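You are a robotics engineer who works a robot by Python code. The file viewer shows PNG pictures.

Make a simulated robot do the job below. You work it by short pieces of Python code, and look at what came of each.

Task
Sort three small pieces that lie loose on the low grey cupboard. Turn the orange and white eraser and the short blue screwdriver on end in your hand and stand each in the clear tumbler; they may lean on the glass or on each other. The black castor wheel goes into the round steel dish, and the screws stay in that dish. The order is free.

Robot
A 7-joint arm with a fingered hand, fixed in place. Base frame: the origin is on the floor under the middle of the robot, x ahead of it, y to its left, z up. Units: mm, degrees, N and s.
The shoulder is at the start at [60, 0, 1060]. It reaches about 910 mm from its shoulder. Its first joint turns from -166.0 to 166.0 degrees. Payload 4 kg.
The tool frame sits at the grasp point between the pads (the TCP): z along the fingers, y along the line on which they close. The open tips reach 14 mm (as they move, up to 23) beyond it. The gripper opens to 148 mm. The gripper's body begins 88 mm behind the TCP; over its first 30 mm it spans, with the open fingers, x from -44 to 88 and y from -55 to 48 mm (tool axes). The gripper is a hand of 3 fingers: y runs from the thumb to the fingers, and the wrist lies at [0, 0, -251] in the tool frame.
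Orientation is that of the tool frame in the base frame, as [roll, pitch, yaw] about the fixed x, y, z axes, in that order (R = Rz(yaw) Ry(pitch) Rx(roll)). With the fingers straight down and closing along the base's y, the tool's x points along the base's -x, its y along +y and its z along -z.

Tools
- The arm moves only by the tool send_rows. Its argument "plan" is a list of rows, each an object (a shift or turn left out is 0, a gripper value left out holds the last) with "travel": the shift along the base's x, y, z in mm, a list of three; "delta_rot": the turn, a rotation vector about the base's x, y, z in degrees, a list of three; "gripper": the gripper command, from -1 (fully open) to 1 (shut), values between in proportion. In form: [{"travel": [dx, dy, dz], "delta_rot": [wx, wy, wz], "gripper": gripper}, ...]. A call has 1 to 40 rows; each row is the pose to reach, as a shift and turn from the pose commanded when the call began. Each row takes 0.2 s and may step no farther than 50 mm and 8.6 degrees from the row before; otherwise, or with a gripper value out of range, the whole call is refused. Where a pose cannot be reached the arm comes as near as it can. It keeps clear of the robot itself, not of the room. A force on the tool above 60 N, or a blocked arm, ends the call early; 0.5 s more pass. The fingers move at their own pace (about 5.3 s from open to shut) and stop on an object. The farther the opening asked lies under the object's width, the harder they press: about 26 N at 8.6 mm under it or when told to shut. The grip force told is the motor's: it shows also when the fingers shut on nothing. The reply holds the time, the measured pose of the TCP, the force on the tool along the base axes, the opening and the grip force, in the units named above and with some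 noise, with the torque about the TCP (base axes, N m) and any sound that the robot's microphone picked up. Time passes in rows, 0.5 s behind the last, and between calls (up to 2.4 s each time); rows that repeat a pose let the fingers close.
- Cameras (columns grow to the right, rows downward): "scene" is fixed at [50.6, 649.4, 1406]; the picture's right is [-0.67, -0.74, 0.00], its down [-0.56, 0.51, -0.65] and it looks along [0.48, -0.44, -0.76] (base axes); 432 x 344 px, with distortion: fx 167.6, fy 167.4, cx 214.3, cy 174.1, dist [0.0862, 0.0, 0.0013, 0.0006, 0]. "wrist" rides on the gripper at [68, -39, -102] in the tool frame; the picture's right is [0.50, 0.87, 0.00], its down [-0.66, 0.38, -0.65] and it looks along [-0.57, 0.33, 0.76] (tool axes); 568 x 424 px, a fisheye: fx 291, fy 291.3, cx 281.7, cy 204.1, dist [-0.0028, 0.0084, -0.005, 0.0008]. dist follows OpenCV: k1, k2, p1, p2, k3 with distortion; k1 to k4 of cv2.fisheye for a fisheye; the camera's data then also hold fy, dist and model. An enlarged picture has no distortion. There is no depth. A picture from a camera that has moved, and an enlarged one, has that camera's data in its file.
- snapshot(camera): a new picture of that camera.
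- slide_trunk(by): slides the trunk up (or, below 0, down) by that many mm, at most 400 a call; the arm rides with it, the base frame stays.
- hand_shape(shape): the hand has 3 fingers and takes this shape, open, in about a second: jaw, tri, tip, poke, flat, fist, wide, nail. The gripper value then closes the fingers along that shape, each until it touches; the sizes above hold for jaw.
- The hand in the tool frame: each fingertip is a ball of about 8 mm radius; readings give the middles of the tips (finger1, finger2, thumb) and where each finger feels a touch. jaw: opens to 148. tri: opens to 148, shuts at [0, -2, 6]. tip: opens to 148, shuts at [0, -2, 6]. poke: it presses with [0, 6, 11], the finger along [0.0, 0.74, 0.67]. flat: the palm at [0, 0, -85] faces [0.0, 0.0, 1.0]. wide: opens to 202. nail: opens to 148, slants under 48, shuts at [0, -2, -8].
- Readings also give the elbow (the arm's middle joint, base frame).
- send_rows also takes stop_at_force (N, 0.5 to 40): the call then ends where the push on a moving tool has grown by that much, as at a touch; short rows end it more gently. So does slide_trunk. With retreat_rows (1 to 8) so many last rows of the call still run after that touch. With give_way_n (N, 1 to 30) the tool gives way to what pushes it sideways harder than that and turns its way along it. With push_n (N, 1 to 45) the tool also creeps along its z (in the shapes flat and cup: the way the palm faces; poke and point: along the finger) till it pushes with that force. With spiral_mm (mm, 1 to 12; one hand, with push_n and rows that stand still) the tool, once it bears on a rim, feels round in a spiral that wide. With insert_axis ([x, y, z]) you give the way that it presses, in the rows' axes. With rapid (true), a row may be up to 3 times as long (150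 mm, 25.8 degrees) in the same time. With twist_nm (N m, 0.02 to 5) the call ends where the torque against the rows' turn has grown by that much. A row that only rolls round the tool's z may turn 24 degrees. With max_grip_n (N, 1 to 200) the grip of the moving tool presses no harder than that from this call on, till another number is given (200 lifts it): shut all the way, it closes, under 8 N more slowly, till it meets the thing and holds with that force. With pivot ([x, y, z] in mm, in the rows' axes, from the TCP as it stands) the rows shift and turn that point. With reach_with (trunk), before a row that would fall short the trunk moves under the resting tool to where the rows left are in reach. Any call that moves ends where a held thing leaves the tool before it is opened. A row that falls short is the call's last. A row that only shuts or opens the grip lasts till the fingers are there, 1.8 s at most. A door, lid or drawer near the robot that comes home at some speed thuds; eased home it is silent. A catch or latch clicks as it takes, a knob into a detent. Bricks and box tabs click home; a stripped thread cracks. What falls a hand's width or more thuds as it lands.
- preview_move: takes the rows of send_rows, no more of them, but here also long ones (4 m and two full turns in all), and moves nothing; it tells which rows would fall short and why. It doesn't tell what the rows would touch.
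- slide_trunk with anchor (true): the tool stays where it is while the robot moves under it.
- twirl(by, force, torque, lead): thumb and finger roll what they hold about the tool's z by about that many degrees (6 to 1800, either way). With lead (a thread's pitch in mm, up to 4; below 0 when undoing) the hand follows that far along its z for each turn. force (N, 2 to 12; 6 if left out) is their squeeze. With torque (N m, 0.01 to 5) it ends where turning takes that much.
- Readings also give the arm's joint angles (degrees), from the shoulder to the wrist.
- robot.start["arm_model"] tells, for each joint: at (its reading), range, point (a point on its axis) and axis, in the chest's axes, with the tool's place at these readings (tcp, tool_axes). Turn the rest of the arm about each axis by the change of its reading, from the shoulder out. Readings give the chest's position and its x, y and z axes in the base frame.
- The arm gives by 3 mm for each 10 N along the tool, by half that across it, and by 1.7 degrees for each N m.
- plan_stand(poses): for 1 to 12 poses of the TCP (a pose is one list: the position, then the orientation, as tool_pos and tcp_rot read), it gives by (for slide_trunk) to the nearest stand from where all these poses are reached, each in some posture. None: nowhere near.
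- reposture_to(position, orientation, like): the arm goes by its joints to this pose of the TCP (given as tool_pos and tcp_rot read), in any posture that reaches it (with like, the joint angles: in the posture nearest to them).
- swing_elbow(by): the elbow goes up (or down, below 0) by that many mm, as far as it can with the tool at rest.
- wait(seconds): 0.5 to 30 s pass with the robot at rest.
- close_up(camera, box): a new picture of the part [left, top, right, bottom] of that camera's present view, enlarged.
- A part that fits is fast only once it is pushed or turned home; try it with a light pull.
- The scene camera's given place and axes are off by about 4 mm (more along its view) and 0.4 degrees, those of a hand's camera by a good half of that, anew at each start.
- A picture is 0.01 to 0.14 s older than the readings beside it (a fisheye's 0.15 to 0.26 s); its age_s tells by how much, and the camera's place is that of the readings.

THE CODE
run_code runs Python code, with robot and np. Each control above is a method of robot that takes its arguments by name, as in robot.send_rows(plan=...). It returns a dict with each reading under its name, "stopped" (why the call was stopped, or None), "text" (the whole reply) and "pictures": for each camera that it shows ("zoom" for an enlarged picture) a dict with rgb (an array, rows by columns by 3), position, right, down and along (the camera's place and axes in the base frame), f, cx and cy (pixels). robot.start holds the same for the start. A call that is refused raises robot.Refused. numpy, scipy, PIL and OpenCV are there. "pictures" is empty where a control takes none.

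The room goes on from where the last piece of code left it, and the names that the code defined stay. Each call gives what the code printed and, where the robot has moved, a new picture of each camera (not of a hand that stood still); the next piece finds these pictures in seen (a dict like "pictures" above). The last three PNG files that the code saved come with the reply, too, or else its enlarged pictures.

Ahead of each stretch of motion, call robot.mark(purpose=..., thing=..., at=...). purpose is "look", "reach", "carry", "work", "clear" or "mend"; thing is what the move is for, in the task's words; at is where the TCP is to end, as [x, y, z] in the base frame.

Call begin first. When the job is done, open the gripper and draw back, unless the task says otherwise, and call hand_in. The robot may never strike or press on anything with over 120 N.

Request:
begin()

```text
The code runs in /workdir/runs/start0.
clock: 0.0
tool_pos: [152.4, 344.3, 1185.2]
tcp_rot: [179.9, 0.0, -180.0]
ft_force: [-0.6, -0.5, 0.0]
moment: [0.0, 0.01, 0.01]
opening: 148.2
grip_force: 0.1
shape: jaw
fingertips: [[71.1, 41.2, 5.6], [-70.7, 41.7, 6.2], [-0.3, -82.0, 5.5]]
joint angles: [-71.7, -0.5, 3.1, 90.0, 0.0, 90.5, -15.2]
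elbow: [68.7, 32.6, 1397.3]
trunk travel left (down, up): [-495.0, 95.0]
chest position: [0.5, -0.9, 1059.6]
chest axes: [[1.0, -0.0002, 0.0], [0.0002, 1.0, -0.0001], [0.0, 0.0001, 1.0]]
at 0 s; pictures: scene, wrist
```

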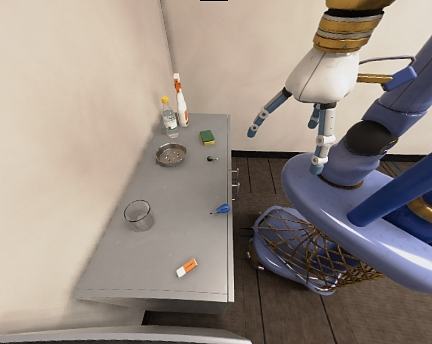

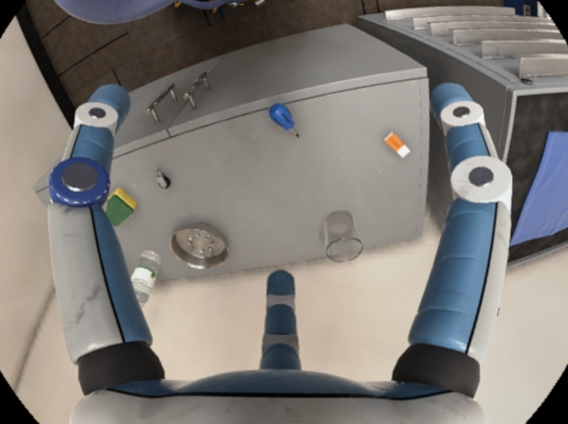

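```python
s=robot.start
for k,v in s.items():
    if k!='pictures': print(k,v)
for c,p in s['pictures'].items():
    print(c,{k:v for k,v in p.items() if k!='rgb'})
```

```text
stopped None
text clock: 0.0
tool_pos: [152.4, 344.3, 1185.2]
tcp_rot: [179.9, 0.0, -180.0]
ft_force: [-0.6, -0.5, 0.0]
moment: [0.0, 0.01, 0.01]
opening: 148.2
grip_force: 0.1
shape: jaw
fingertips: [[71.1, 41.2, 5.6], [-70.7, 41.7, 6.2], [-0.3, -82.0, 5.5]]
joint angles: [-71.7, -0.5, 3.1, 90.0, 0.0, 90.5, -15.2]
elbow: [68.7, 32.6, 1397.3]
trunk travel left (down, up): [-495.0, 95.0]
chest position: [0.5, -0.9, 1059.6]
chest axes: [[1.0, -0.0002, 0.0], [0.0002, 1.0, -0.0001], [0.0, 0.0001, 1.0]]
clock 0.0
tool_pos [152.4, 344.3, 1185.2]
tcp_rot [179.9, 0.0, -180.0]
ft_force [-0.6, -0.5, 0.0]
moment [0.0, 0.01, 0.01]
opening 148.2
grip_force 0.1
shape jaw
fingertips [[71.1, 41.2, 5.6], [-70.7, 41.7, 6.2], [-0.3, -82.0, 5.5]]
joint angles [-71.7, -0.5, 3.1, 90.0, 0.0, 90.5, -15.2]
elbow [68.7, 32.6, 1397.3]
trunk travel left (down, up) [-495.0, 95.0]
chest position [0.5, -0.9, 1059.6]
chest axes [[1.0, -0.0002, 0.0], [0.0002, 1.0, -0.0001], [0.0, 0.0001, 1.0]]
arm_model {'at': [-71.67, -0.53, 3.11, 90.01, 0.03, 90.52, -15.21], 'range': [[-164.0, 164.0], [-84.0, 118.0], [-147.0, 147.0], [2.0, 147.0], [-164.0, 164.0], [-115.0, 115.0], [-172.0, 172.0]], 'point': [[60.0, -0.1, -161.7], [60.0, -0.1, 0.2], [59.7, -1.0, 101.2], [68.6, 32.1, 337.1], [95.7, 131.6, 374.6], [153.4, 343.8, 376.6], [153.4, 343.8, 306.6]], 'axis': [[0.0, 0.0001, -1.0], [-0.9492, 0.3145, 0.0001], [-0.0029, -0.0089, 1.0], [-0.9649, 0.2625, -0.0004], [0.2625, 0.9649, 0.0091], [-0.9649, 0.2625, 0.0001], [0.0, 0.0001, -1.0]], 'slides': [False, False, False, False, False, False, False], 'tcp': [153.4, 343.8, 125.9], 'tool_axes': [[-1.0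, 0.0001, 0.0], [0.0001, 1.0, 0.0001], [0.0, 0.0001, -1.0]]}
scene {'position': array([  50.6,  649.4, 1406. ]), 'right': array([-0.6745, -0.7382,  0.    ]), 'down': array([-0.5625,  0.514 , -0.6477]), 'along': array([ 0.4781, -0.4369, -0.7619]), 'f': 167.6, 'cx': 214.3, 'cy': 174.1, 'fy': 167.4, 'dist': array([0.0862, 0.    , 0.0013, 0.0006, 0.    ]), 'model': 'radial', 'age_s': 0.021}
wrist {'position': array([  86.3,  305.3, 1285.6]), 'right': array([-4.989e-01,  8.667e-01, -5.000e-04]), 'down': array([0.6556, 0.3778, 0.6538]), 'along': array([ 0.5669,  0.3258, -0.7567]), 'f': 291.0, 'cx': 281.7, 'cy': 204.1, 'fy': 291.3, 'dist': array([-0.0028,  0.0084, -0.005 ,  0.0008]), 'model': 'fisheye', 'age_s': 0.159}
at 0 s; pictures: none, as the robot has not moved
```

```python
from PIL import Image
import cv2
Z={}
def zoom(name,cam,box):
    r=robot.close_up(camera=cam,box=box)
    p=r['pictures']['zoom']; Z[name]=p
    Image.fromarray(p['rgb']).save(name+'.png')
    print(name,p['rgb'].shape,{k:v for k,v in p.items() if k!='rgb'})
    return p
zoom('s_all','scene',[70,90,250,310])
zoom('w_all','wrist',[130,80,440,290])
```

```text
s_all (343, 432, 3) {'position': array([  50.6,  649.4, 1406. ]), 'right': array([-0.6745, -0.7382,  0.    ]), 'down': array([-0.5625,  0.514 , -0.6477]), 'along': array([ 0.4781, -0.4369, -0.7619]), 'f': 272.5, 'cx': 298.0, 'cy': 133.8, 'age_s': 0.021}
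w_all (568, 568, 3) {'position': array([  86.3,  305.3, 1285.6]), 'right': array([-4.989e-01,  8.667e-01, -5.000e-04]), 'down': array([0.6556, 0.3778, 0.6538]), 'along': array([ 0.5669,  0.3258, -0.7567]), 'f': 447.8, 'cx': 276.3, 'cy': 321.9, 'age_s': 0.159}
at 0 s; pictures: s_all.png, w_all.png
```

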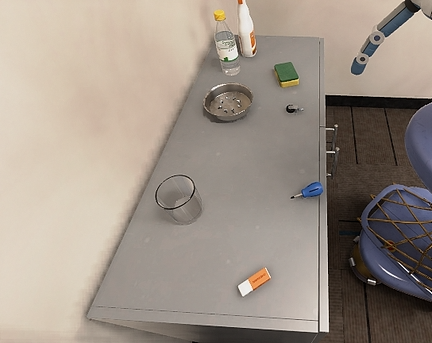

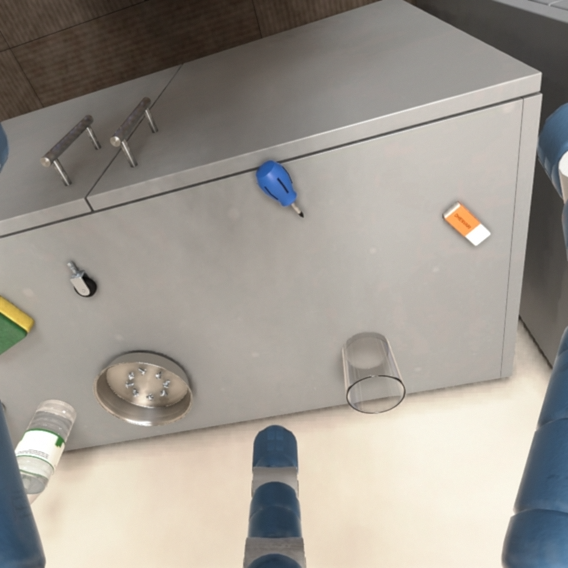

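```python
zoom('w_sd','wrist',[250,85,320,155])
zoom('w_er','wrist',[362,110,432,180])
zoom('w_ca','wrist',[128,143,198,213])
```

```text
w_sd (568, 568, 3) {'position': array([  86.3,  305.3, 1285.6]), 'right': array([-4.989e-01,  8.667e-01, -5.000e-04]), 'down': array([0.6556, 0.3778, 0.6538]), 'along': array([ 0.5669,  0.3258, -0.7567]), 'f': 2118.9, 'cx': 258.2, 'cy': 926.1, 'age_s': 0.159}
w_er (568, 568, 3) {'position': array([  86.3,  305.3, 1285.6]), 'right': array([-4.989e-01,  8.667e-01, -5.000e-04]), 'down': array([0.6556, 0.3778, 0.6538]), 'along': array([ 0.5669,  0.3258, -0.7567]), 'f': 1845.2, 'cx': -523.7, 'cy': 703.4, 'age_s': 0.159}
w_ca (568, 568, 3) {'position': array([  86.3,  305.3, 1285.6]), 'right': array([-4.989e-01,  8.667e-01, -5.000e-04]), 'down': array([0.6556, 0.3778, 0.6538]), 'along': array([ 0.5669,  0.3258, -0.7567]), 'f': 1906.1, 'cx': 1131.5, 'cy': 476.3, 'age_s': 0.159}
at 0 s; pictures: w_sd.png, w_er.png, w_ca.png
```

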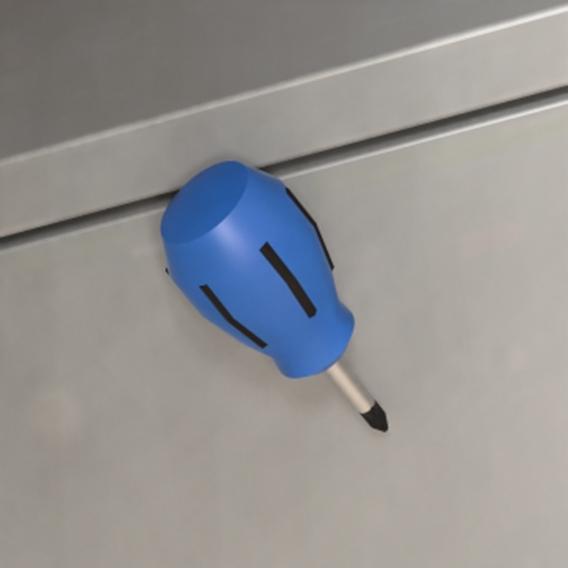

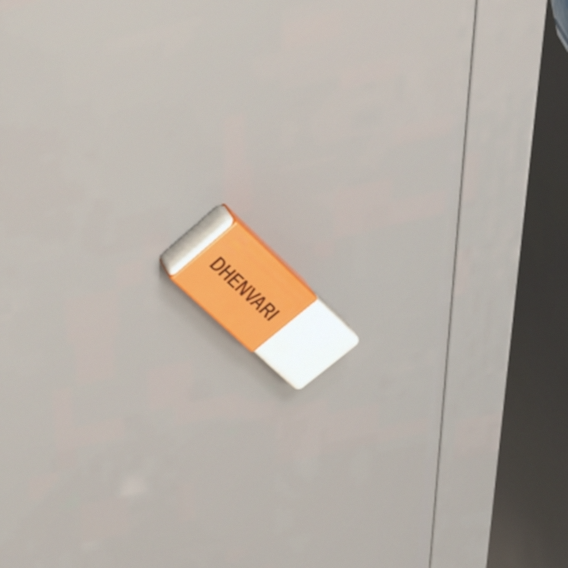

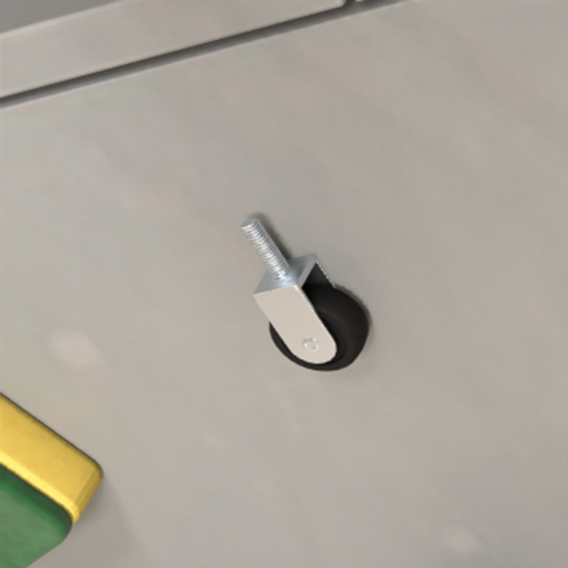

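```python
zoom('w_tu','wrist',[305,198,381,274])
zoom('w_di','wrist',[160,205,240,285])
```

```text
w_tu (568, 568, 3) {'position': array([  86.3,  305.3, 1285.6]), 'right': array([-4.989e-01,  8.667e-01, -5.000e-04]), 'down': array([0.6556, 0.3778, 0.6538]), 'along': array([ 0.5669,  0.3258, -0.7567]), 'f': 2011.6, 'cx': -162.0, 'cy': 49.2, 'age_s': 0.159}
w_di (568, 568, 3) {'position': array([  86.3,  305.3, 1285.6]), 'right': array([-4.989e-01,  8.667e-01, -5.000e-04]), 'down': array([0.6556, 0.3778, 0.6538]), 'along': array([ 0.5669,  0.3258, -0.7567]), 'f': 1813.6, 'cx': 829.5, 'cy': 5.5, 'age_s': 0.159}
at 0 s; pictures: w_tu.png, w_di.png
```

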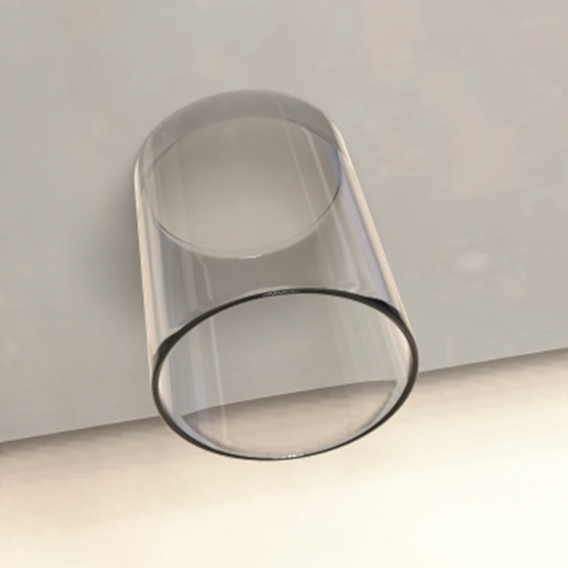

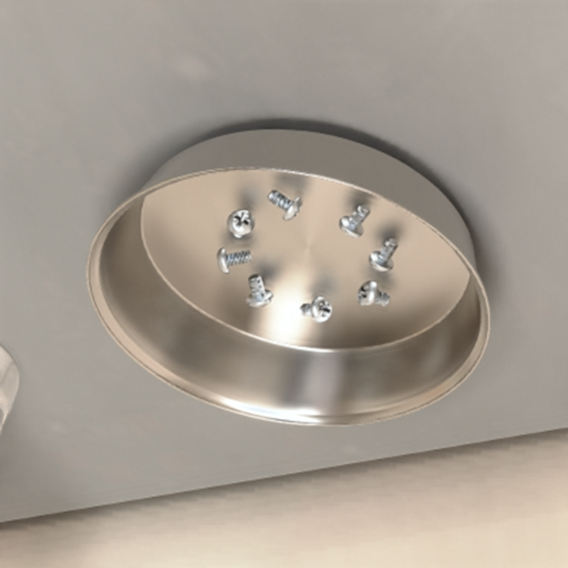

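```python
zoom('s_sd','scene',[195,190,245,230])
zoom('s_er','scene',[162,248,212,288])
zoom('s_ca','scene',[187,139,237,179])
```

```text
s_sd (343, 432, 3) {'position': array([  50.6,  649.4, 1406. ]), 'right': array([-0.6745, -0.7382,  0.    ]), 'down': array([-0.5625,  0.514 , -0.6477]), 'along': array([ 0.4781, -0.4369, -0.7619]), 'f': 1453.1, 'cx': 166.8, 'cy': -137.2, 'age_s': 0.021}
s_er (343, 432, 3) {'position': array([  50.6,  649.4, 1406. ]), 'right': array([-0.6745, -0.7382,  0.    ]), 'down': array([-0.5625,  0.514 , -0.6477]), 'along': array([ 0.4781, -0.4369, -0.7619]), 'f': 1482.1, 'cx': 451.8, 'cy': -632.6, 'age_s': 0.021}
s_ca (343, 432, 3) {'position': array([  50.6,  649.4, 1406. ]), 'right': array([-0.6745, -0.7382,  0.    ]), 'down': array([-0.5625,  0.514 , -0.6477]), 'along': array([ 0.4781, -0.4369, -0.7619]), 'f': 1439.7, 'cx': 235.8, 'cy': 301.1, 'age_s': 0.021}
at 0 s; pictures: s_sd.png, s_er.png, s_ca.png
```

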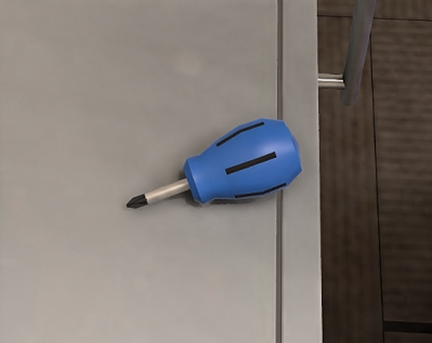

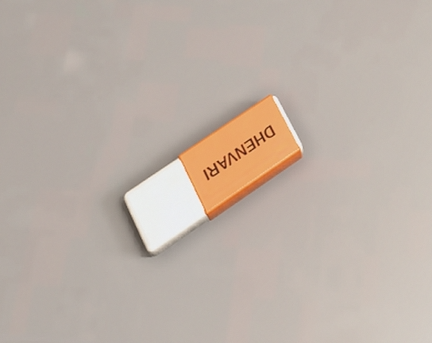

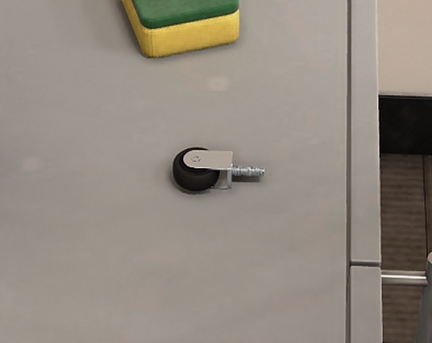

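```python
zoom('s_tu','scene',[110,191,170,239])
zoom('s_di','scene',[141,131,201,179])
```

```text
s_tu (343, 432, 3) {'position': array([  50.6,  649.4, 1406. ]), 'right': array([-0.6745, -0.7382,  0.    ]), 'down': array([-0.5625,  0.514 , -0.6477]), 'along': array([ 0.4781, -0.4369, -0.7619]), 'f': 1212.2, 'cx': 739.1, 'cy': -118.3, 'age_s': 0.021}
s_di (343, 432, 3) {'position': array([  50.6,  649.4, 1406. ]), 'right': array([-0.6745, -0.7382,  0.    ]), 'down': array([-0.5625,  0.514 , -0.6477]), 'along': array([ 0.4781, -0.4369, -0.7619]), 'f': 1202.8, 'cx': 522.7, 'cy': 308.0, 'age_s': 0.021}
at 0 s; pictures: s_tu.png, s_di.png
```

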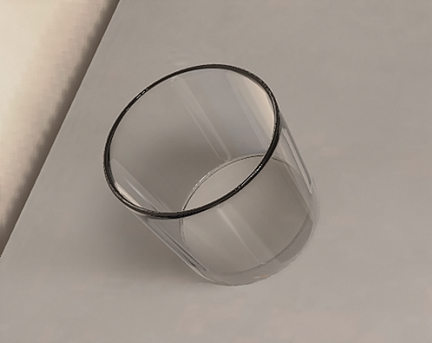

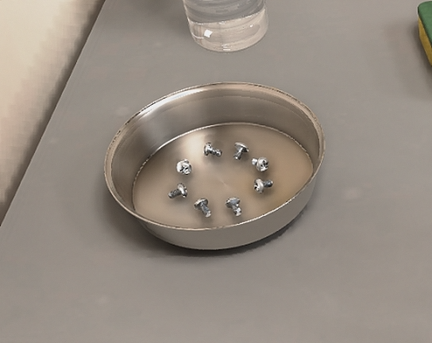

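```python
np.set_printoptions(precision=1,suppress=True)
def ray(p,u,v):
    if isinstance(p,str): p=Z[p]
    d=p['right']*(u-p['cx'])/p['f']+p['down']*(v-p['cy'])/p['f']+p['along']
    return np.array(p['position'],float),d/np.linalg.norm(d)
def tri(*obs):
    A=np.zeros((3,3));b=np.zeros(3);rs=[]
    for o in obs:
        c,d=ray(*o);M=np.eye(3)-np.outer(d,d);A+=M;b+=M@c;rs.append((c,M))
    x=np.linalg.solve(A,b)
    return x,[round(float(np.linalg.norm(M@(x-c))),1) for c,M in rs]
def onz(p,u,v,z):
    c,d=ray(p,u,v);return c+d*(z-c[2])/d[2]
def proj(p,X):
    if isinstance(p,str): p=Z[p]
    d=np.array(X,float)-p['position'];w=d@p['along']
    return np.array([p['cx']+p['f']*(d@p['right'])/w,p['cy']+p['f']*(d@p['down'])/w]).T
print('sd tip',tri(('w_sd',386,431),('s_sd',126,206)))
print('sd shaft/black',tri(('w_sd',368,407),('s_sd',147,199)))
print('er white c1',tri(('w_er',299,390),('s_er',124,195)))
print('er white c2',tri(('w_er',360,340),('s_er',151,253)))
print('er or c1',tri(('w_er',255,351),('s_er',179,157)))
print('er or c2',tri(('w_er',316,299),('s_er',207,214)))
print('er or e1',tri(('w_er',171,276),('s_er',271,96)))
print('er or e2',tri(('w_er',236,221),('s_er',300,150)))
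print('ca axle',tri(('w_ca',310,344),('s_ca',196,159)))
print('ca stem',tri(('w_ca',249,222),('s_ca',264,172)))
print('screw',tri(('w_di',240,222),('s_di',260,164)))
print('screw',tri(('w_di',321,309),('s_di',184,167)))
print('corner',tri(('w_all',541,72),('s_all',329,333)))
print('door gap',tri(('w_all',89,210),('s_all',320,128)))
```

```text
sd tip (array([287.7, 457.2, 809.1]), [0.4, 0.4])
sd shaft/black (array([282.9, 448.9, 812.3]), [0.2, 0.2])
er white c1 (array([213.8, 656.4, 815.7]), [1.3, 1.3])
er white c2 (array([193. , 659.7, 814.9]), [1.0, 1.0])
er or c1 (array([210.4, 634.9, 816.7]), [1.2, 1.2])
er or c2 (array([189.6, 638.2, 815.6]), [0.9, 0.9])
er or e1 (array([204.9, 597.9, 815.1]), [0.9, 0.9])
er or e2 (array([183.5, 601.3, 815.4]), [0.9, 0.9])
ca axle (array([507. , 263. , 828.3]), [0.5, 0.5])
ca stem (array([478.8, 235.7, 820.3]), [0.5, 0.5])
screw (array([633.7, 365.3, 827.7]), [1.7, 1.7])
screw (array([663.1, 407.9, 830.9]), [2.0, 2.0])
corner (array([ 45.6, 578. , 798. ]), [0.1, 0.1])
door gap (array([406.9, 236.5, 799.1]), [2.5, 2.5])
at 0 s; pictures: none, as the robot has not moved
```

```python
from scipy.optimize import least_squares
def fitcircle(obs,x0):
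    def res(x):
        r=[]
        for p,pts in obs:
            for u,v in pts:
                q=onz(p,u,v,x[2]); r.append(np.hypot(q[0]-x[0],q[1]-x[1])-x[3])
        return r
    s=least_squares(res,x0);return s.x,np.round(s.fun,1)
print('tumbler rim',fitcircle([('w_tu',[(154,385),(163,348),(210,309),(290,291),(360,299),(405,330),(415,360),(397,405),(350,441),(280,458),(210,448),(170,420)]),('s_tu',[(107,160),(118,122),(150,87),(210,66),(250,76),(273,100),(277,130),(262,165),(220,200),(170,215),(130,206),(112,185)])],[400,600,890,40]))
print('tumbler in bottom',fitcircle([('w_tu',[(142,187),(160,228),(200,251),(250,257),(300,240),(335,205),(342,175),(320,134),(260,117),(200,127),(160,155)]),('s_tu',[(181,215),(195,185),(225,163),(255,154),(285,163),(305,195),(183,240)])],[400,600,810,35]))
print('tumbler out bottom',fitcircle([('w_tu',[(138,152),(160,120),(200,97),(250,89),(300,98),(335,125)]),('s_tu',[(212,282),(240,285),(275,273),(303,248),(318,215)])],[400,600,810,35]))
print('dish rim',fitcircle([('w_di',[(88,270),(105,222),(150,188),(240,168),(330,178),(420,217),(475,275),(490,330),(465,385),(400,418),(330,425),(230,410),(140,360),(100,312)]),('s_di',[(104,168),(118,130),(160,99),(225,83),(280,91),(315,118),(324,150),(310,182),(265,215),(200,230),(150,222),(115,198)])],[640,380,830,60]))
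print('dish bottom',fitcircle([('w_di',[(141,215),(150,260),(190,305),(260,339),(340,350),(410,337),(455,305),(469,275)]),('s_di',[(133,195),(145,162),(180,135),(230,123),(280,131),(308,155)])],[640,380,810,55]))
for z in (800,805):
  print(z,[onz('w_all',u,v,z) for u,v in [(541,72),(512,377),(89,210),(300,412),(70,448),(0,222)]])
  print(z,[onz('s_all',u,v,z) for u,v in [(329,333),(86,318),(320,128),(324,37),(215,37)]])
```

```text
tumbler rim (array([425.3, 652.1, 896.1,  38.5]), array([-1.2,  0.5,  1.4,  0.7,  1.4,  1.6,  1.2,  0.3,  0.2, -0.8, -2. ,
       -2.6, -0. ,  1.3,  2.6,  2. ,  0.2, -0.3, -0.6, -1.3, -2.3, -1.4,
       -0.5, -0.4]))
tumbler in bottom (array([426. , 653.1, 815.4,  32.9]), array([-0.4, -2.8, -2.7, -0.6, -0.1,  0.1,  0.3,  1.2,  0.4,  0.4, -0.4,
        0.4,  2.6,  2.6,  2.8,  0.2, -2.1, -1.8]))
tumbler out bottom (array([-605257.9, -207256.7,     810.8,  640347.3]), array([ 20.6,   5.5,  -6.5, -12.8, -12.2,  -3.1,  19.4,   6. ,  -5.2,
        -8.6,  -3.1]))
dish rim (array([639.4, 393.1, 851.9,  73.1]), array([-1.1,  0.1,  0.8,  1.6,  1.9,  1.7,  0.5,  0.5,  1.2, -0.2, -2.3,
       -2.6, -3.7, -2.7,  1.1,  3.1,  3.1,  2.9,  2.2,  0.2, -0.3, -1.2,
       -2.4, -2.1, -1.7, -0.5]))
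dish bottom (array([640.1, 392.3, 823.1,  62.2]), array([-1.6, -1.9, -2.1, -2.3, -2.1, -1. ,  0. ,  0.6,  0.3,  2. ,  3.3,
        2.7,  1.8,  0.2]))
800 [array([ 45.7, 576.8, 800. ]), array([362.6, 900. , 800. ]), array([409.2, 236.1, 800. ]), array([608.6, 653. , 800. ]), array([918.9, 333.2, 800. ]), array([478.4, 147.5, 800. ])]
800 [array([ 45.8, 578.2, 800. ]), array([365.1, 894.3, 800. ]), array([403.5, 238.4, 800. ]), array([ 749.7, -136.8,  800. ]), array([1057.2,  199.7,  800. ])]
805 [array([ 46.1, 574. , 805. ]), array([359.8, 893.9, 805. ]), array([405.9, 236.8, 805. ]), array([603.2, 649.5, 805. ]), array([910.3, 332.9, 805. ]), array([474.3, 149.1, 805. ])]
805 [array([ 45.8, 578.8, 805. ]), array([362.5, 892.3, 805. ]), array([400.6, 241.7, 805. ]), array([ 744. , -130.3,  805. ]), array([1048.9,  203.4,  805. ])]
at 0 s; pictures: none, as the robot has not moved
```

```python
zoom('w_c1','wrist',[385,45,455,115])
zoom('w_c2','wrist',[385,200,455,270])
zoom('w_c3','wrist',[135,95,205,165])
```

```text
w_c1 (568, 568, 3) {'position': array([  86.3,  305.3, 1285.6]), 'right': array([-0.5,  0.9, -0. ]), 'down': array([0.7, 0.4, 0.7]), 'along': array([ 0.6,  0.3, -0.8]), 'f': 1468.0, 'cx': -562.9, 'cy': 1045.3, 'age_s': 0.159}
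w_c2 (568, 568, 3) {'position': array([  86.3,  305.3, 1285.6]), 'right': array([-0.5,  0.9, -0. ]), 'down': array([0.7, 0.4, 0.7]), 'along': array([ 0.6,  0.3, -0.8]), 'f': 1770.7, 'cx': -656.8, 'cy': 65.5, 'age_s': 0.159}
w_c3 (568, 568, 3) {'position': array([  86.3,  305.3, 1285.6]), 'right': array([-0.5,  0.9, -0. ]), 'down': array([0.7, 0.4, 0.7]), 'along': array([ 0.6,  0.3, -0.8]), 'f': 1824.0, 'cx': 1063.3, 'cy': 804.9, 'age_s': 0.159}
at 0 s; pictures: w_c1.png, w_c2.png, w_c3.png
```

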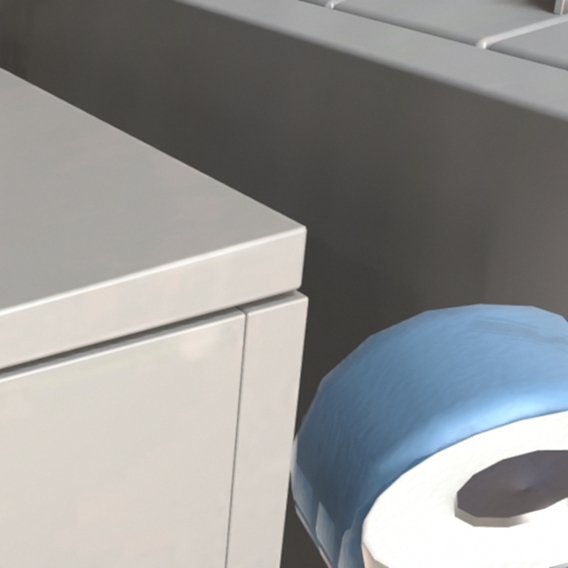

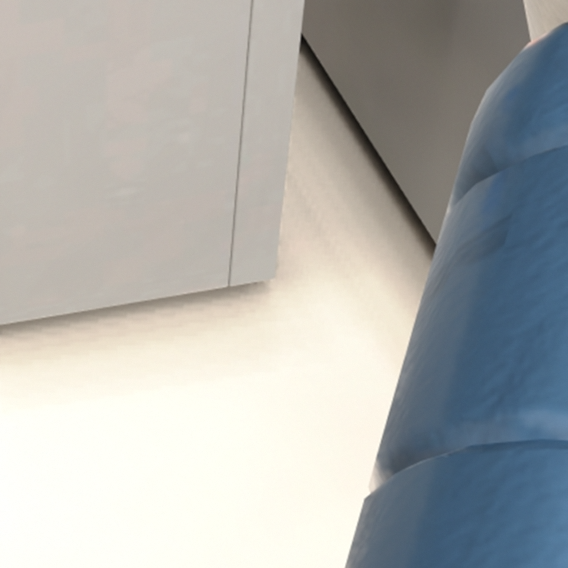

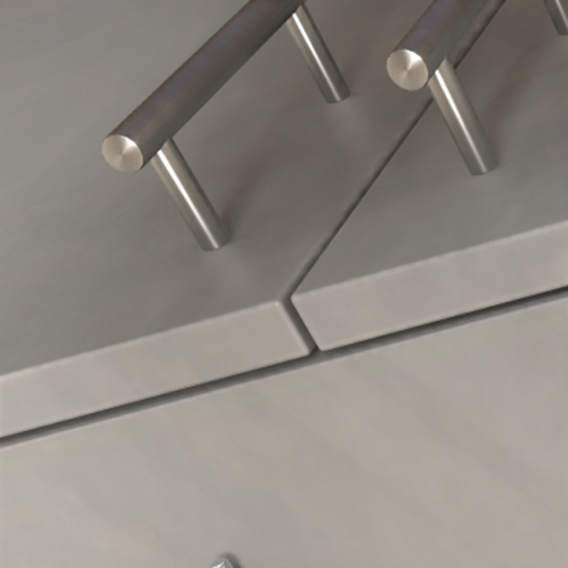

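```python
zoom('s_c1','scene',[205,278,255,318])
zoom('s_c2','scene',[55,272,105,312])
zoom('s_c3','scene',[190,100,240,140])
```

```text
s_c1 (343, 432, 3) {'position': array([  50.6,  649.4, 1406. ]), 'right': array([-0.7, -0.7,  0. ]), 'down': array([-0.6,  0.5, -0.6]), 'along': array([ 0.5, -0.4, -0.8]), 'f': 1500.5, 'cx': 81.1, 'cy': -885.5, 'age_s': 0.021}
s_c2 (343, 432, 3) {'position': array([  50.6,  649.4, 1406. ]), 'right': array([-0.7, -0.7,  0. ]), 'down': array([-0.6,  0.5, -0.6]), 'along': array([ 0.5, -0.4, -0.8]), 'f': 1525.6, 'cx': 1341.2, 'cy': -816.5, 'age_s': 0.021}
s_c3 (343, 432, 3) {'position': array([  50.6,  649.4, 1406. ]), 'right': array([-0.7, -0.7,  0. ]), 'down': array([-0.6,  0.5, -0.6]), 'along': array([ 0.5, -0.4, -0.8]), 'f': 1455.3, 'cx': 210.0, 'cy': 636.6, 'age_s': 0.021}
at 0 s; pictures: s_c1.png, s_c2.png, s_c3.png
```

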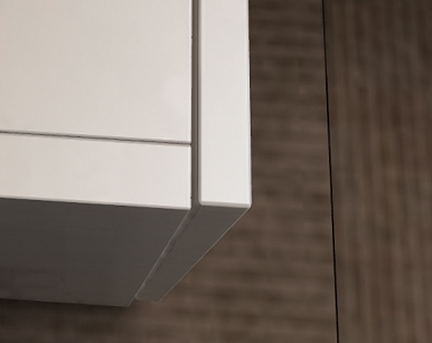

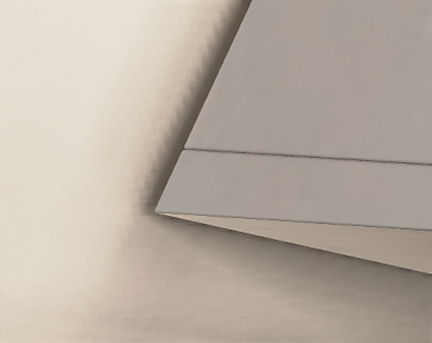

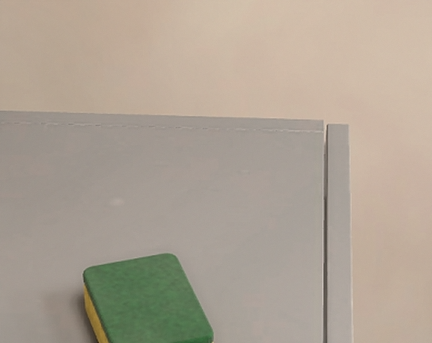

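```python
from scipy.spatial.transform import Rotation as Rot
np.set_printoptions(precision=2,suppress=True)
top=[[('w_c1',245,313),('s_c1',191,145)],[('w_c1',308,297),('s_c1',190,208)],
     [('w_c2',229,287),('s_c2',184,149)],[('w_c2',276,278),('s_c2',155,212)]]
door=[[('w_c1',306,227),('s_c1',251,206)],[('w_c3',286,298),('s_ca',381,264)],[('w_c3',315,351),('s_ca',352,263)]]
free=[[('w_sd',386,431),('s_sd',126,206)],[('w_er',255,351),('s_er',179,157)],[('w_er',316,299),('s_er',207,214)],[('w_er',171,276),('s_er',271,96)],[('w_er',236,221),('s_er',300,150)],[('w_ca',310,344),('s_ca',196,159)],[('w_di',240,222),('s_di',260,164)],[('w_di',321,309),('s_di',184,167)]]
for g in (top,door):
    for o in g: print(tri(*o))
Z0={k:dict(v) for k,v in Z.items()}
def adj(p,x):
    R=Rot.from_rotvec(np.radians(x[3:6])).as_matrix();q=dict(p)
    q['position']=p['position']+x[:3]
    for k in('right','down','along'): q[k]=R@p[k]
    return q
def res(x):
    def A(o): return [(adj(Z0[n],x[:6] if n[0]=='s' else x[6:12]),u,v) for n,u,v in o]
    r=list(x[:3]/3)+list(x[3:6]/0.3)+list(x[6:9]/2)+list(x[9:12]/0.2)
    for g,zz in ((top,x[12]),(door,x[13]),(free,None)):
        for o in g:
            o=A(o);(c1,d1),(c2,d2)=ray(*o[0]),ray(*o[1]);n=np.cross(d1,d2);n/=np.linalg.norm(n)
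            r.append((c1-c2)@n/0.5)
            if zz is not None: r.append((tri(*o)[0][2]-zz)/0.8)
    return np.array(r)
sol=least_squares(res,np.r_[np.zeros(12),803,801]);print(sol.x,sol.fun)
print(np.sqrt(np.diag(np.linalg.inv(sol.jac.T@sol.jac))))
XS,XW=sol.x[:6],sol.x[6:12]
for k in Z0: Z[k]=adj(Z0[k],XS if k[0]=='s' else XW)
for o in free: print(o[0][0],tri(*o))
```

```text
(array([ 71.31, 580.18, 801.05]), [0.5, 0.5])
(array([ 59.12, 592.57, 801.97]), [0.9, 0.9])
(array([372.06, 878.36, 806.87]), [2.3, 2.3])
(array([359.45, 890.91, 806.6 ]), [2.6, 2.6])
(array([ 46.31, 577.3 , 800.15]), [0.6, 0.6])
(array([389.8 , 229.87, 809.74]), [0.4, 0.4])
(array([401.41, 241.2 , 809.87]), [0.2, 0.2])
[  0.69   0.08  -0.56   0.07   0.21   0.41  -0.31  -0.04   0.25  -0.08
   0.01  -0.17 798.86 797.72] [ 0.23  0.03 -0.19  0.24  0.71  1.38 -0.15 -0.02  0.13 -0.4   0.03 -0.83
 -0.55 -0.85  0.63  0.53 -0.44  0.27  0.66  0.04 -0.07 -0.09  1.3  -0.09
 -0.17  0.18 -0.31  0.43 -0.81  0.   -0.01 -1.26  0.06  0.54]
[1.97 2.89 2.08 0.14 0.19 0.17 1.73 1.97 1.75 0.1  0.15 0.16 5.74 5.77]
w_sd (array([290.16, 457.98, 802.31]), [0.1, 0.1])
w_er (array([211.12, 636.82, 811.94]), [0.1, 0.1])
w_er (array([190.05, 640.02, 811.17]), [0.2, 0.2])
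w_er (array([205.63, 599.53, 810.37]), [0.0, 0.0])
w_er (array([184.  , 602.83, 811.04]), [0.0, 0.0])
w_ca (array([517.24, 260.05, 815.64]), [0.3, 0.3])
w_di (array([646.25, 364.85, 814.99]), [0.0, 0.0])
w_di (array([676.02, 408.33, 818.36]), [0.1, 0.1])
at 0 s; pictures: none, as the robot has not moved
```

```python
TUR=[('w_tu',[(154,385),(163,348),(210,309),(290,291),(360,299),(405,330),(415,360),(397,405),(350,441),(280,458),(210,448),(170,420)]),('s_tu',[(107,160),(118,122),(150,87),(210,66),(250,76),(273,100),(277,130),(262,165),(220,200),(170,215),(130,206),(112,185)])]
print('tumbler rim',fitcircle(TUR,[400,600,890,40]))
print('tumbler in bottom',fitcircle([('w_tu',[(142,187),(160,228),(200,251),(250,257),(300,240),(335,205),(342,175),(320,134),(260,117),(200,127),(160,155)]),('s_tu',[(181,215),(195,185),(225,163),(255,154),(285,163),(305,195),(183,240)])],[425,650,810,35]))
print('dish rim',fitcircle([('w_di',[(88,270),(105,222),(150,188),(240,168),(330,178),(420,217),(475,275),(490,330),(465,385),(400,418),(330,425),(230,410),(140,360),(100,312)]),('s_di',[(104,168),(118,130),(160,99),(225,83),(280,91),(315,118),(324,150),(310,182),(265,215),(200,230),(150,222),(115,198)])],[640,380,830,60]))
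print('dish bottom',fitcircle([('w_di',[(141,215),(150,260),(190,305),(260,339),(340,350),(410,337),(455,305),(469,275)]),('s_di',[(133,195),(145,162),(180,135),(230,123),(280,131),(308,155)])],[640,380,810,55]))
print('er',[tri(*o)[0] for o in [(('w_er',299,390),('s_er',124,195)),(('w_er',360,340),('s_er',151,253))]])
print('er end',onz('s_er',276,96,811),onz('s_er',304,149,811))
print('sd end',tri(('w_sd',204,202),('s_sd',296,152)))
print('sd neck',tri(('w_sd',319,345),('s_sd',193,181)))
print('sd wide',onz('s_sd',262,118,816),onz('s_sd',284,188,816),onz('w_sd',170,278,816),onz('w_sd',286,186,816))
print('sd neck w',onz('s_sd',187,159,810),onz('s_sd',203,204,810))
print('ca stem',tri(('w_ca',249,222),('s_ca',264,172)))
print('ca wheel',[onz('w_ca',u,v,808) for u,v in [(269,330),(369,325),(325,370)]],[onz('s_ca',u,v,808) for u,v in [(172,168),(221,168),(196,191)]])
print('ca plate',tri(('w_ca',254,293),('s_ca',232,151)),tri(('w_ca',296,287),('s_ca',232,168)),tri(('w_ca',315,256),('s_ca',231,189)))
print('sponge',onz('s_ca',148,57,799),onz('s_ca',239,41,799))
print('bottle',onz('s_di',228,52,799))
```

```text
tumbler rim (array([428.64, 655.27, 890.68,  38.89]), array([ 0. ,  1.1,  1. , -0.6, -0.2,  0.1,  0. , -0. ,  0.8,  0.6, -0.1,
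       -0.8, -0.7, -0.3,  0.3,  0. , -0.9, -0.4,  0.2,  0.2, -0.4,  0.2,
        0.3, -0.4]))
tumbler in bottom (array([429.87, 656.1 , 808.96,  32.66]), array([ 0.9, -1. , -0.9,  0.9,  0.7,  0.1, -0. ,  0.6, -0. ,  0.5,  0.4,
       -0.4,  0.8,  0.3,  0.8, -0.9, -1.2, -1.5]))
dish rim (array([650.96, 393.61, 840.91,  74.55]), array([ 0.5,  0.7,  0.5,  0.3,  0.1, -0.3, -1.2, -0.4,  1.3,  1.1, -0.3,
        0.1, -0.9, -0.4,  0.1,  0.6, -0.4, -0.5, -0.1, -0.5,  0.4,  0.4,
       -0.2, -0.1, -0.3, -0.3]))
dish bottom (array([651.74, 392.65, 811.68,  63.09]), array([-0. ,  0.4,  0.6,  0.2, -0.2,  0. ,  0.2,  0.2, -0.3, -0.1,  0. ,
       -0.6, -0.2, -0.1]))
er [array([214.48, 658.48, 810.89]), array([193.45, 661.63, 810.41])]
er end [204.23 598.2  811.  ] [183.29 601.55 811.  ]
sd end (array([254.53, 387.51, 817.08]), [1.6, 1.6])
sd neck (array([276.05, 429.69, 809.66]), [0.2, 0.2])
sd wide [276.15 386.48 816.  ] [244.11 404.13 816.  ] [276.27 389.57 816.  ] [244.23 401.99 816.  ]
sd neck w [286.09 424.3  810.  ] [264.73 434.17 810.  ]
ca stem (array([488.65, 232.04, 807.24]), [0.1, 0.1])
ca wheel [array([525.56, 246.82, 808.  ]), array([508.17, 273.28, 808.  ]), array([532.65, 265.95, 808.  ])] [array([526.6 , 270.69, 808.  ]), array([507.33, 249.21, 808.  ]), array([502.86, 272.6 , 808.  ])]
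ca plate (array([507.19, 240.44, 815.77]), [0.4, 0.4]) (array([495.39, 251.35, 818.5 ]), [0.3, 0.3]) (array([496.15, 251.52, 800.91]), [0.4, 0.4])
sponge [621.3  210.81 799.  ] [594.01 156.6  799.  ]
bottle [789.23 302.31 799.  ]
at 0 s; pictures: none, as the robot has not moved
```

```python
r=robot.snapshot(camera='wrist');print(r.keys());print(r['text']);print({k:v for k,v in r['pictures']['wrist'].items() if k!='rgb'})
zoom('s_hand','scene',[235,20,425,180])
R0=Rot.from_euler('xyz',[180,0,180],degrees=True)
CP=np.array([153.2,343.9,1185.7]);CR=R0;CG=-1.0
def Rz(a): return Rot.from_euler('z',a,degrees=True)
def gv(o): return float(np.clip(1-o/74.,-1,1))
def mkrows(poses):
    rows=[]
    for p,R,g in poses:
        rows.append({'travel':[float(a) for a in np.array(p)-CP],'delta_rot':[float(a) for a in (R*CR.inv()).as_rotvec(degrees=True)],'gripper':float(g)})
    return rows
def bez(P,t):
    P=[np.array(p,float) for p in P]
    while len(P)>1: P=[a*(1-t)+b*t for a,b in zip(P[:-1],P[1:])]
    return P[0]
def path(pts,R=None,g=None,n=None,vmax=40,wmax=7.5,p0=None,Ra=None):
    p0=CP if p0 is None else p0;Ra=CR if Ra is None else Ra
    R=Ra if R is None else R;g=CG if g is None else g
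    w=(R*Ra.inv()).as_rotvec()
    for m in range(n or 2,200):
        ts=[(1-np.cos(np.pi*i/m))/2 for i in range(m+1)]
        ps=np.array([bez([p0]+list(pts),t) for t in ts])
        if np.linalg.norm(np.diff(ps,axis=0),axis=1).max()<=vmax and np.diff(ts).max()*np.degrees(np.linalg.norm(w))<=wmax: break
    return [(p,Rot.from_rotvec(w*t)*Ra,g) for p,t in zip(ps[1:],ts[1:])]
LOG=[]
def go(poses,**kw):
    global CP,CR,CG,last
    r=robot.send_rows(plan=mkrows(poses),**kw);last=r;LOG.append(r)
    if r['stopped'] is None: CP,CR,CG=np.array(poses[-1][0],float),poses[-1][1],poses[-1][2]
    else: CP=np.array(r['tool_pos']);CR=Rot.from_euler('xyz',r['tcp_rot'],degrees=True);CG=poses[-1][2]
    print(r['text']);print('stopped:',r['stopped'],'cmd',CP)
    return r
P=path([[450,275,1120],[517,260,890]],Rz(14.4)*R0,gv(50),n=18)
print(len(P));print(robot.preview_move(plan=mkrows(P))['text'])
def pose6(p,R): return [float(a) for a in list(p)+list(R.as_euler('xyz',degrees=True))]
print(robot.plan_stand(poses=[pose6([517,260,822],Rz(14.4)*R0),pose6([651,393,840],Rz(14.4)*R0),pose6([199,600,822],Rz(-9)*R0),pose6([429,655,980],R0),pose6([255,390,830],Rz(-27)*R0)])['text'])
```

```text
dict_keys(['stopped', 'text', 'taken', 'pictures'])
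taken
{'position': array([  86.3,  305.3, 1285.6]), 'right': array([-0.5 ,  0.87, -0.  ]), 'down': array([0.66, 0.38, 0.65]), 'along': array([ 0.57,  0.33, -0.76]), 'f': 291.0, 'cx': 281.7, 'cy': 204.1, 'fy': 291.3, 'dist': array([-0.  ,  0.01, -0.01,  0.  ]), 'model': 'fisheye', 'age_s': 0.159}
s_hand (343, 432, 3) {'position': array([  50.6,  649.4, 1406. ]), 'right': array([-0.67, -0.74,  0.  ]), 'down': array([-0.56,  0.51, -0.65]), 'along': array([ 0.48, -0.44, -0.76]), 'f': 380.5, 'cx': -21.1, 'cy': 329.5, 'age_s': 0.021}
20
every row is in reach
fingertips at the last pose, as now bent (base frame): [[438.0, 282.0, 884.0], [576.0, 317.0, 884.0], [538.0, 181.0, 884.0]]
by: None
at 0 s; pictures: scene, wrist, s_hand.png
```

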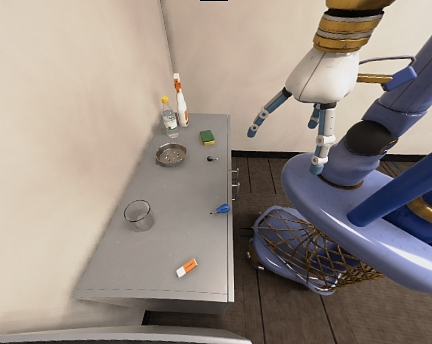

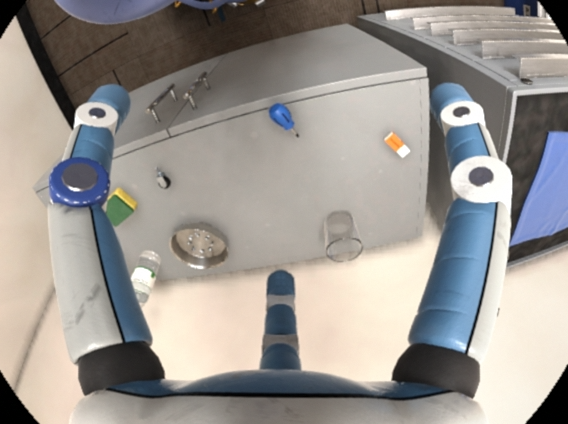

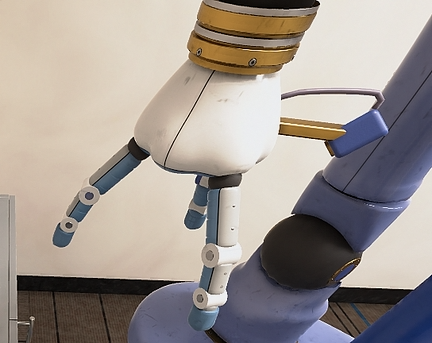

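```python
def HR(a,b,roll=0): return Rz(a)*Rot.from_euler('x',roll,degrees=True)*Rot.from_euler('y',-b,degrees=True)*Rz(-30)*R0
EF=np.array([-0.866,0.5,0]);ES=np.array([0.5,0.866,0]);EZ=np.array([0,0,1.])
for name,p,a in [('dish',[648,391,835],40),('dish up',[645,388,890],40),('tum',[426,651,890],60.6),('tum up',[426,651,985],60.6),('er',[205,665,822],81),('er up',[205,665,900],81)]:
    out=[]
    for b in (0,4,8,12,14,16,20,22,24,26,30,35):
        out.append((b,robot.plan_stand(poses=[pose6(p,HR(a,b))])['by']))
    print(name,out)
```

```text
dish [(0, None), (4, None), (8, None), (12, None), (14, None), (16, None), (20, 0.0), (22, 0.0), (24, 0.0), (26, 0.0), (30, 0.0), (35, 0.0)]
dish up [(0, None), (4, None), (8, None), (12, None), (14, None), (16, None), (20, 0.0), (22, 0.0), (24, 0.0), (26, 0.0), (30, 0.0), (35, 0.0)]
tum [(0, None), (4, None), (8, None), (12, None), (14, None), (16, None), (20, None), (22, None), (24, None), (26, None), (30, 0.0), (35, 0.0)]
tum up [(0, None), (4, None), (8, None), (12, None), (14, None), (16, None), (20, None), (22, None), (24, None), (26, None), (30, None), (35, 0.0)]
er [(0, None), (4, None), (8, None), (12, 0.0), (14, 0.0), (16, 0.0), (20, 0.0), (22, 0.0), (24, 0.0), (26, 0.0), (30, 0.0), (35, 0.0)]
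er up [(0, None), (4, None), (8, None), (12, None), (14, 0.0), (16, 0.0), (20, 0.0), (22, 0.0), (24, 0.0), (26, 0.0), (30, 0.0), (35, 0.0)]
at 0 s; pictures: scene, wrist
```

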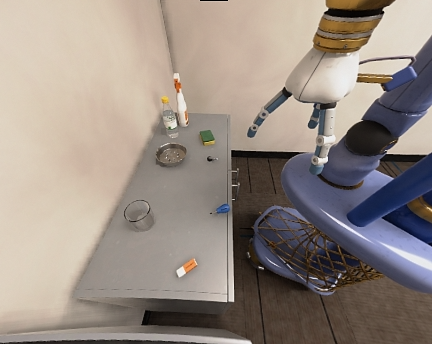

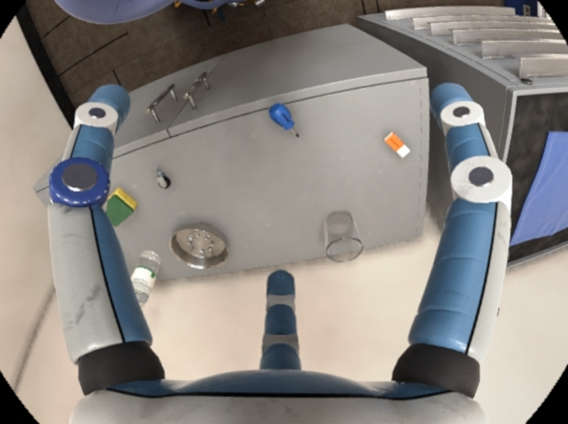

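```python
AM=robot.start['arm_model']
def fk(q,chest=np.array([0,0,1060.])):
    T=np.eye(4);pts=[]
    for i in range(7):
        pts.append((T@np.r_[AM['point'][i],1])[:3]+chest)
        R=Rot.from_rotvec(np.array(AM['axis'][i])*np.radians(q[i]-AM['at'][i])).as_matrix();p=np.array(AM['point'][i])
        M=np.eye(4);M[:3,:3]=R;M[:3,3]=p-R@p;T=T@M
    return (T@np.r_[AM['tcp'],1])[:3]+chest,Rot.from_matrix(T[:3,:3]@np.array(AM['tool_axes']).T),np.array(pts)
def ik(p,R,q0=None,chest=np.array([0,0,1060.])):
    q0=np.array(AM['at'] if q0 is None else q0,float);rg=np.array(AM['range'])
    def f(q):
        a,b,_=fk(q,chest);return np.r_[a-p,(b*R.inv()).as_rotvec()*300,(q-q0)*0.002]
    s=least_squares(f,q0,bounds=(rg[:,0],rg[:,1]));return s.x,np.linalg.norm(s.fun[:6])
for j4 in (2,10,20,30,40,50):
    q=list(AM['at']);q[3]=j4;pp=fk(q)[2];print(j4,np.linalg.norm(pp[5]-pp[1]))
for name,p,a,bs in [('dish',[648,391,835],38,(12,14,16,18)),('tum',[426,651,885],60.6,(22,24,26,28,30)),('tum up',[426,651,985],60.6,(26,28,30,32)),('er',[205,665,822],81,(6,8,10))]:
    for b in bs:
        print(name,b,ik(np.array(p),HR(a,b)),robot.preview_move(plan=mkrows([(p,HR(a,b),-1)]))['text'].split('\n')[0])
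```

```text
2 661.1270483874356
10 663.8052831976473
20 662.6073014514986
30 656.3687741481399
40 645.1372347865774
50 628.9982660777009
dish 12 (array([-32.33,  72.62,   3.52,  31.98,  -2.61,  63.5 , -64.04]), np.float64(0.0004167992105400129)) every row is in reach
dish 14 (array([-31.87,  69.17,   4.11,  39.37,  -3.09,  57.59, -63.8 ]), np.float64(0.0002558240076949052)) every row is in reach
dish 16 (array([-31.39,  66.56,   4.71,  45.1 ,  -3.61,  52.5 , -63.54]), np.float64(0.0001849024137831793)) every row is in reach
dish 18 (array([-30.87,  64.44,   5.37,  49.94,  -4.22,  47.84, -63.22]), np.float64(0.00014695906028076267)) every row is in reach
tum 22 (array([-59.2 ,  69.91,   5.6 ,  30.94,  -6.03,  57.3 , -58.21]), np.float64(0.00042020110223044556)) every row is in reach
tum 24 (array([-58.56,  66.51,   6.54,  38.45,  -7.32,  51.29, -57.33]), np.float64(0.0002487146906681094)) every row is in reach
tum 26 (array([-57.99,  64.03,   7.27,  44.17,  -8.51,  46.15, -56.43]), np.float64(0.00017566111044938613)) every row is in reach
tum 28 (array([-57.47,  62.04,   7.89,  48.95,  -9.73,  41.47, -55.45]), np.float64(0.00013644919492847938)) every row is in reach
tum 30 (array([-56.98,  60.38,   8.42,  53.11, -11.02,  37.08, -54.35]), np.float64(0.00011483204068185539)) every row is in reach
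tum up 26 (array([-59.12,  61.12,   5.61,  32.04,  -5.67,  60.99, -58.29]), np.float64(0.0003819856758298134)) every row is in reach
tum up 28 (array([-58.48,  57.75,   6.47,  39.37,  -6.66,  55.1 , -57.56]), np.float64(0.00023040061193169148)) every row is in reach
tum up 30 (array([-57.92,  55.22,   7.16,  45.06,  -7.58,  50.03, -56.84]), np.float64(0.00016255687549159603)) every row is in reach
tum up 32 (array([-57.39,  53.16,   7.77,  49.85,  -8.51,  45.38, -56.06]), np.float64(0.00012550284910197693)) every row is in reach
er 6 (array([-75.5 ,  73.57,   7.73,  31.84,  -7.54,  68.87, -61.33]), np.float64(0.0004571953938151541)) every row is in reach
er 8 (array([-74.58,  70.05,   8.95,  39.37,  -8.83,  63.03, -60.45]), np.float64(0.0002805232827692222)) every row is in reach
er 10 (array([-73.77,  67.38,   9.89,  45.21,  -9.91,  58.02, -59.65]), np.float64(0.00019997364939507072)) every row is in reach
at 0 s; pictures: scene, wrist
```

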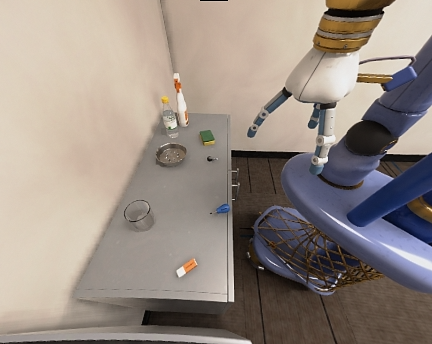

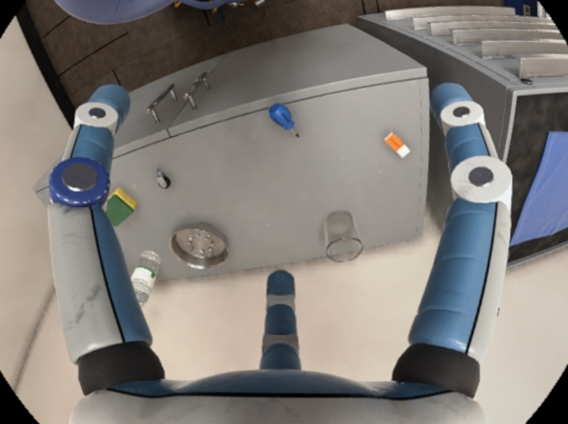

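```python
robot.mark(purpose='reach',thing='black castor wheel',at=[517,260,822])
P=path([[480,268,1090],[516,259,872]],HR(44.4,1.0),gv(48),n=18)
r=go(P)
zoom('w1_ca','wrist',[190,90,374,274])
zoom('s1_hand','scene',[180,105,260,169])
```

```text
clock: 4.6
tool_pos: [518.0, 259.0, 869.8]
tcp_rot: [179.4, 0.8, -165.6]
ft_force: [0.2, -0.5, 0.0]
moment: [0.03, 0.03, 0.02]
opening: 47.8
grip_force: 0.0
shape: jaw
fingertips: [[27.9, 16.1, 5.8], [-27.2, 16.5, 6.2], [1.3, -32.5, 6.0]]
joint angles: [-35.7, 40.3, -9.1, 88.4, 8.1, 50.9, -80.6]
elbow: [264.6, 140.0, 1291.8]
joints allow a turn about the tool's z of: [290.0, -130.0]
trunk travel left (down, up): [-495.0, 95.0]
chest position: [0.7, -0.8, 1059.5]
chest axes: [[1.0, 0.0, -0.0002], [0.0, 1.0, -0.0002], [0.0002, 0.0002, 1.0]]
stopped: None cmd [516. 259. 872.]
w1_ca (568, 568, 3) {'position': array([460.9, 203.7, 970.6]), 'right': array([-0.7 ,  0.72,  0.  ]), 'down': array([0.53, 0.52, 0.67]), 'along': array([ 0.48,  0.47, -0.74]), 'f': 820.8, 'cx': 282.9, 'cy': 355.9, 'age_s': 0.176}
s1_hand (343, 432, 3) {'position': array([  50.6,  649.4, 1406. ]), 'right': array([-0.67, -0.74,  0.  ]), 'down': array([-0.56,  0.51, -0.65]), 'along': array([ 0.48, -0.44, -0.76]), 'f': 909.2, 'cx': 185.4, 'cy': 370.6, 'age_s': 0.038}
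at 5 s; pictures: scene, wrist, w1_ca.png, s1_hand.png
```

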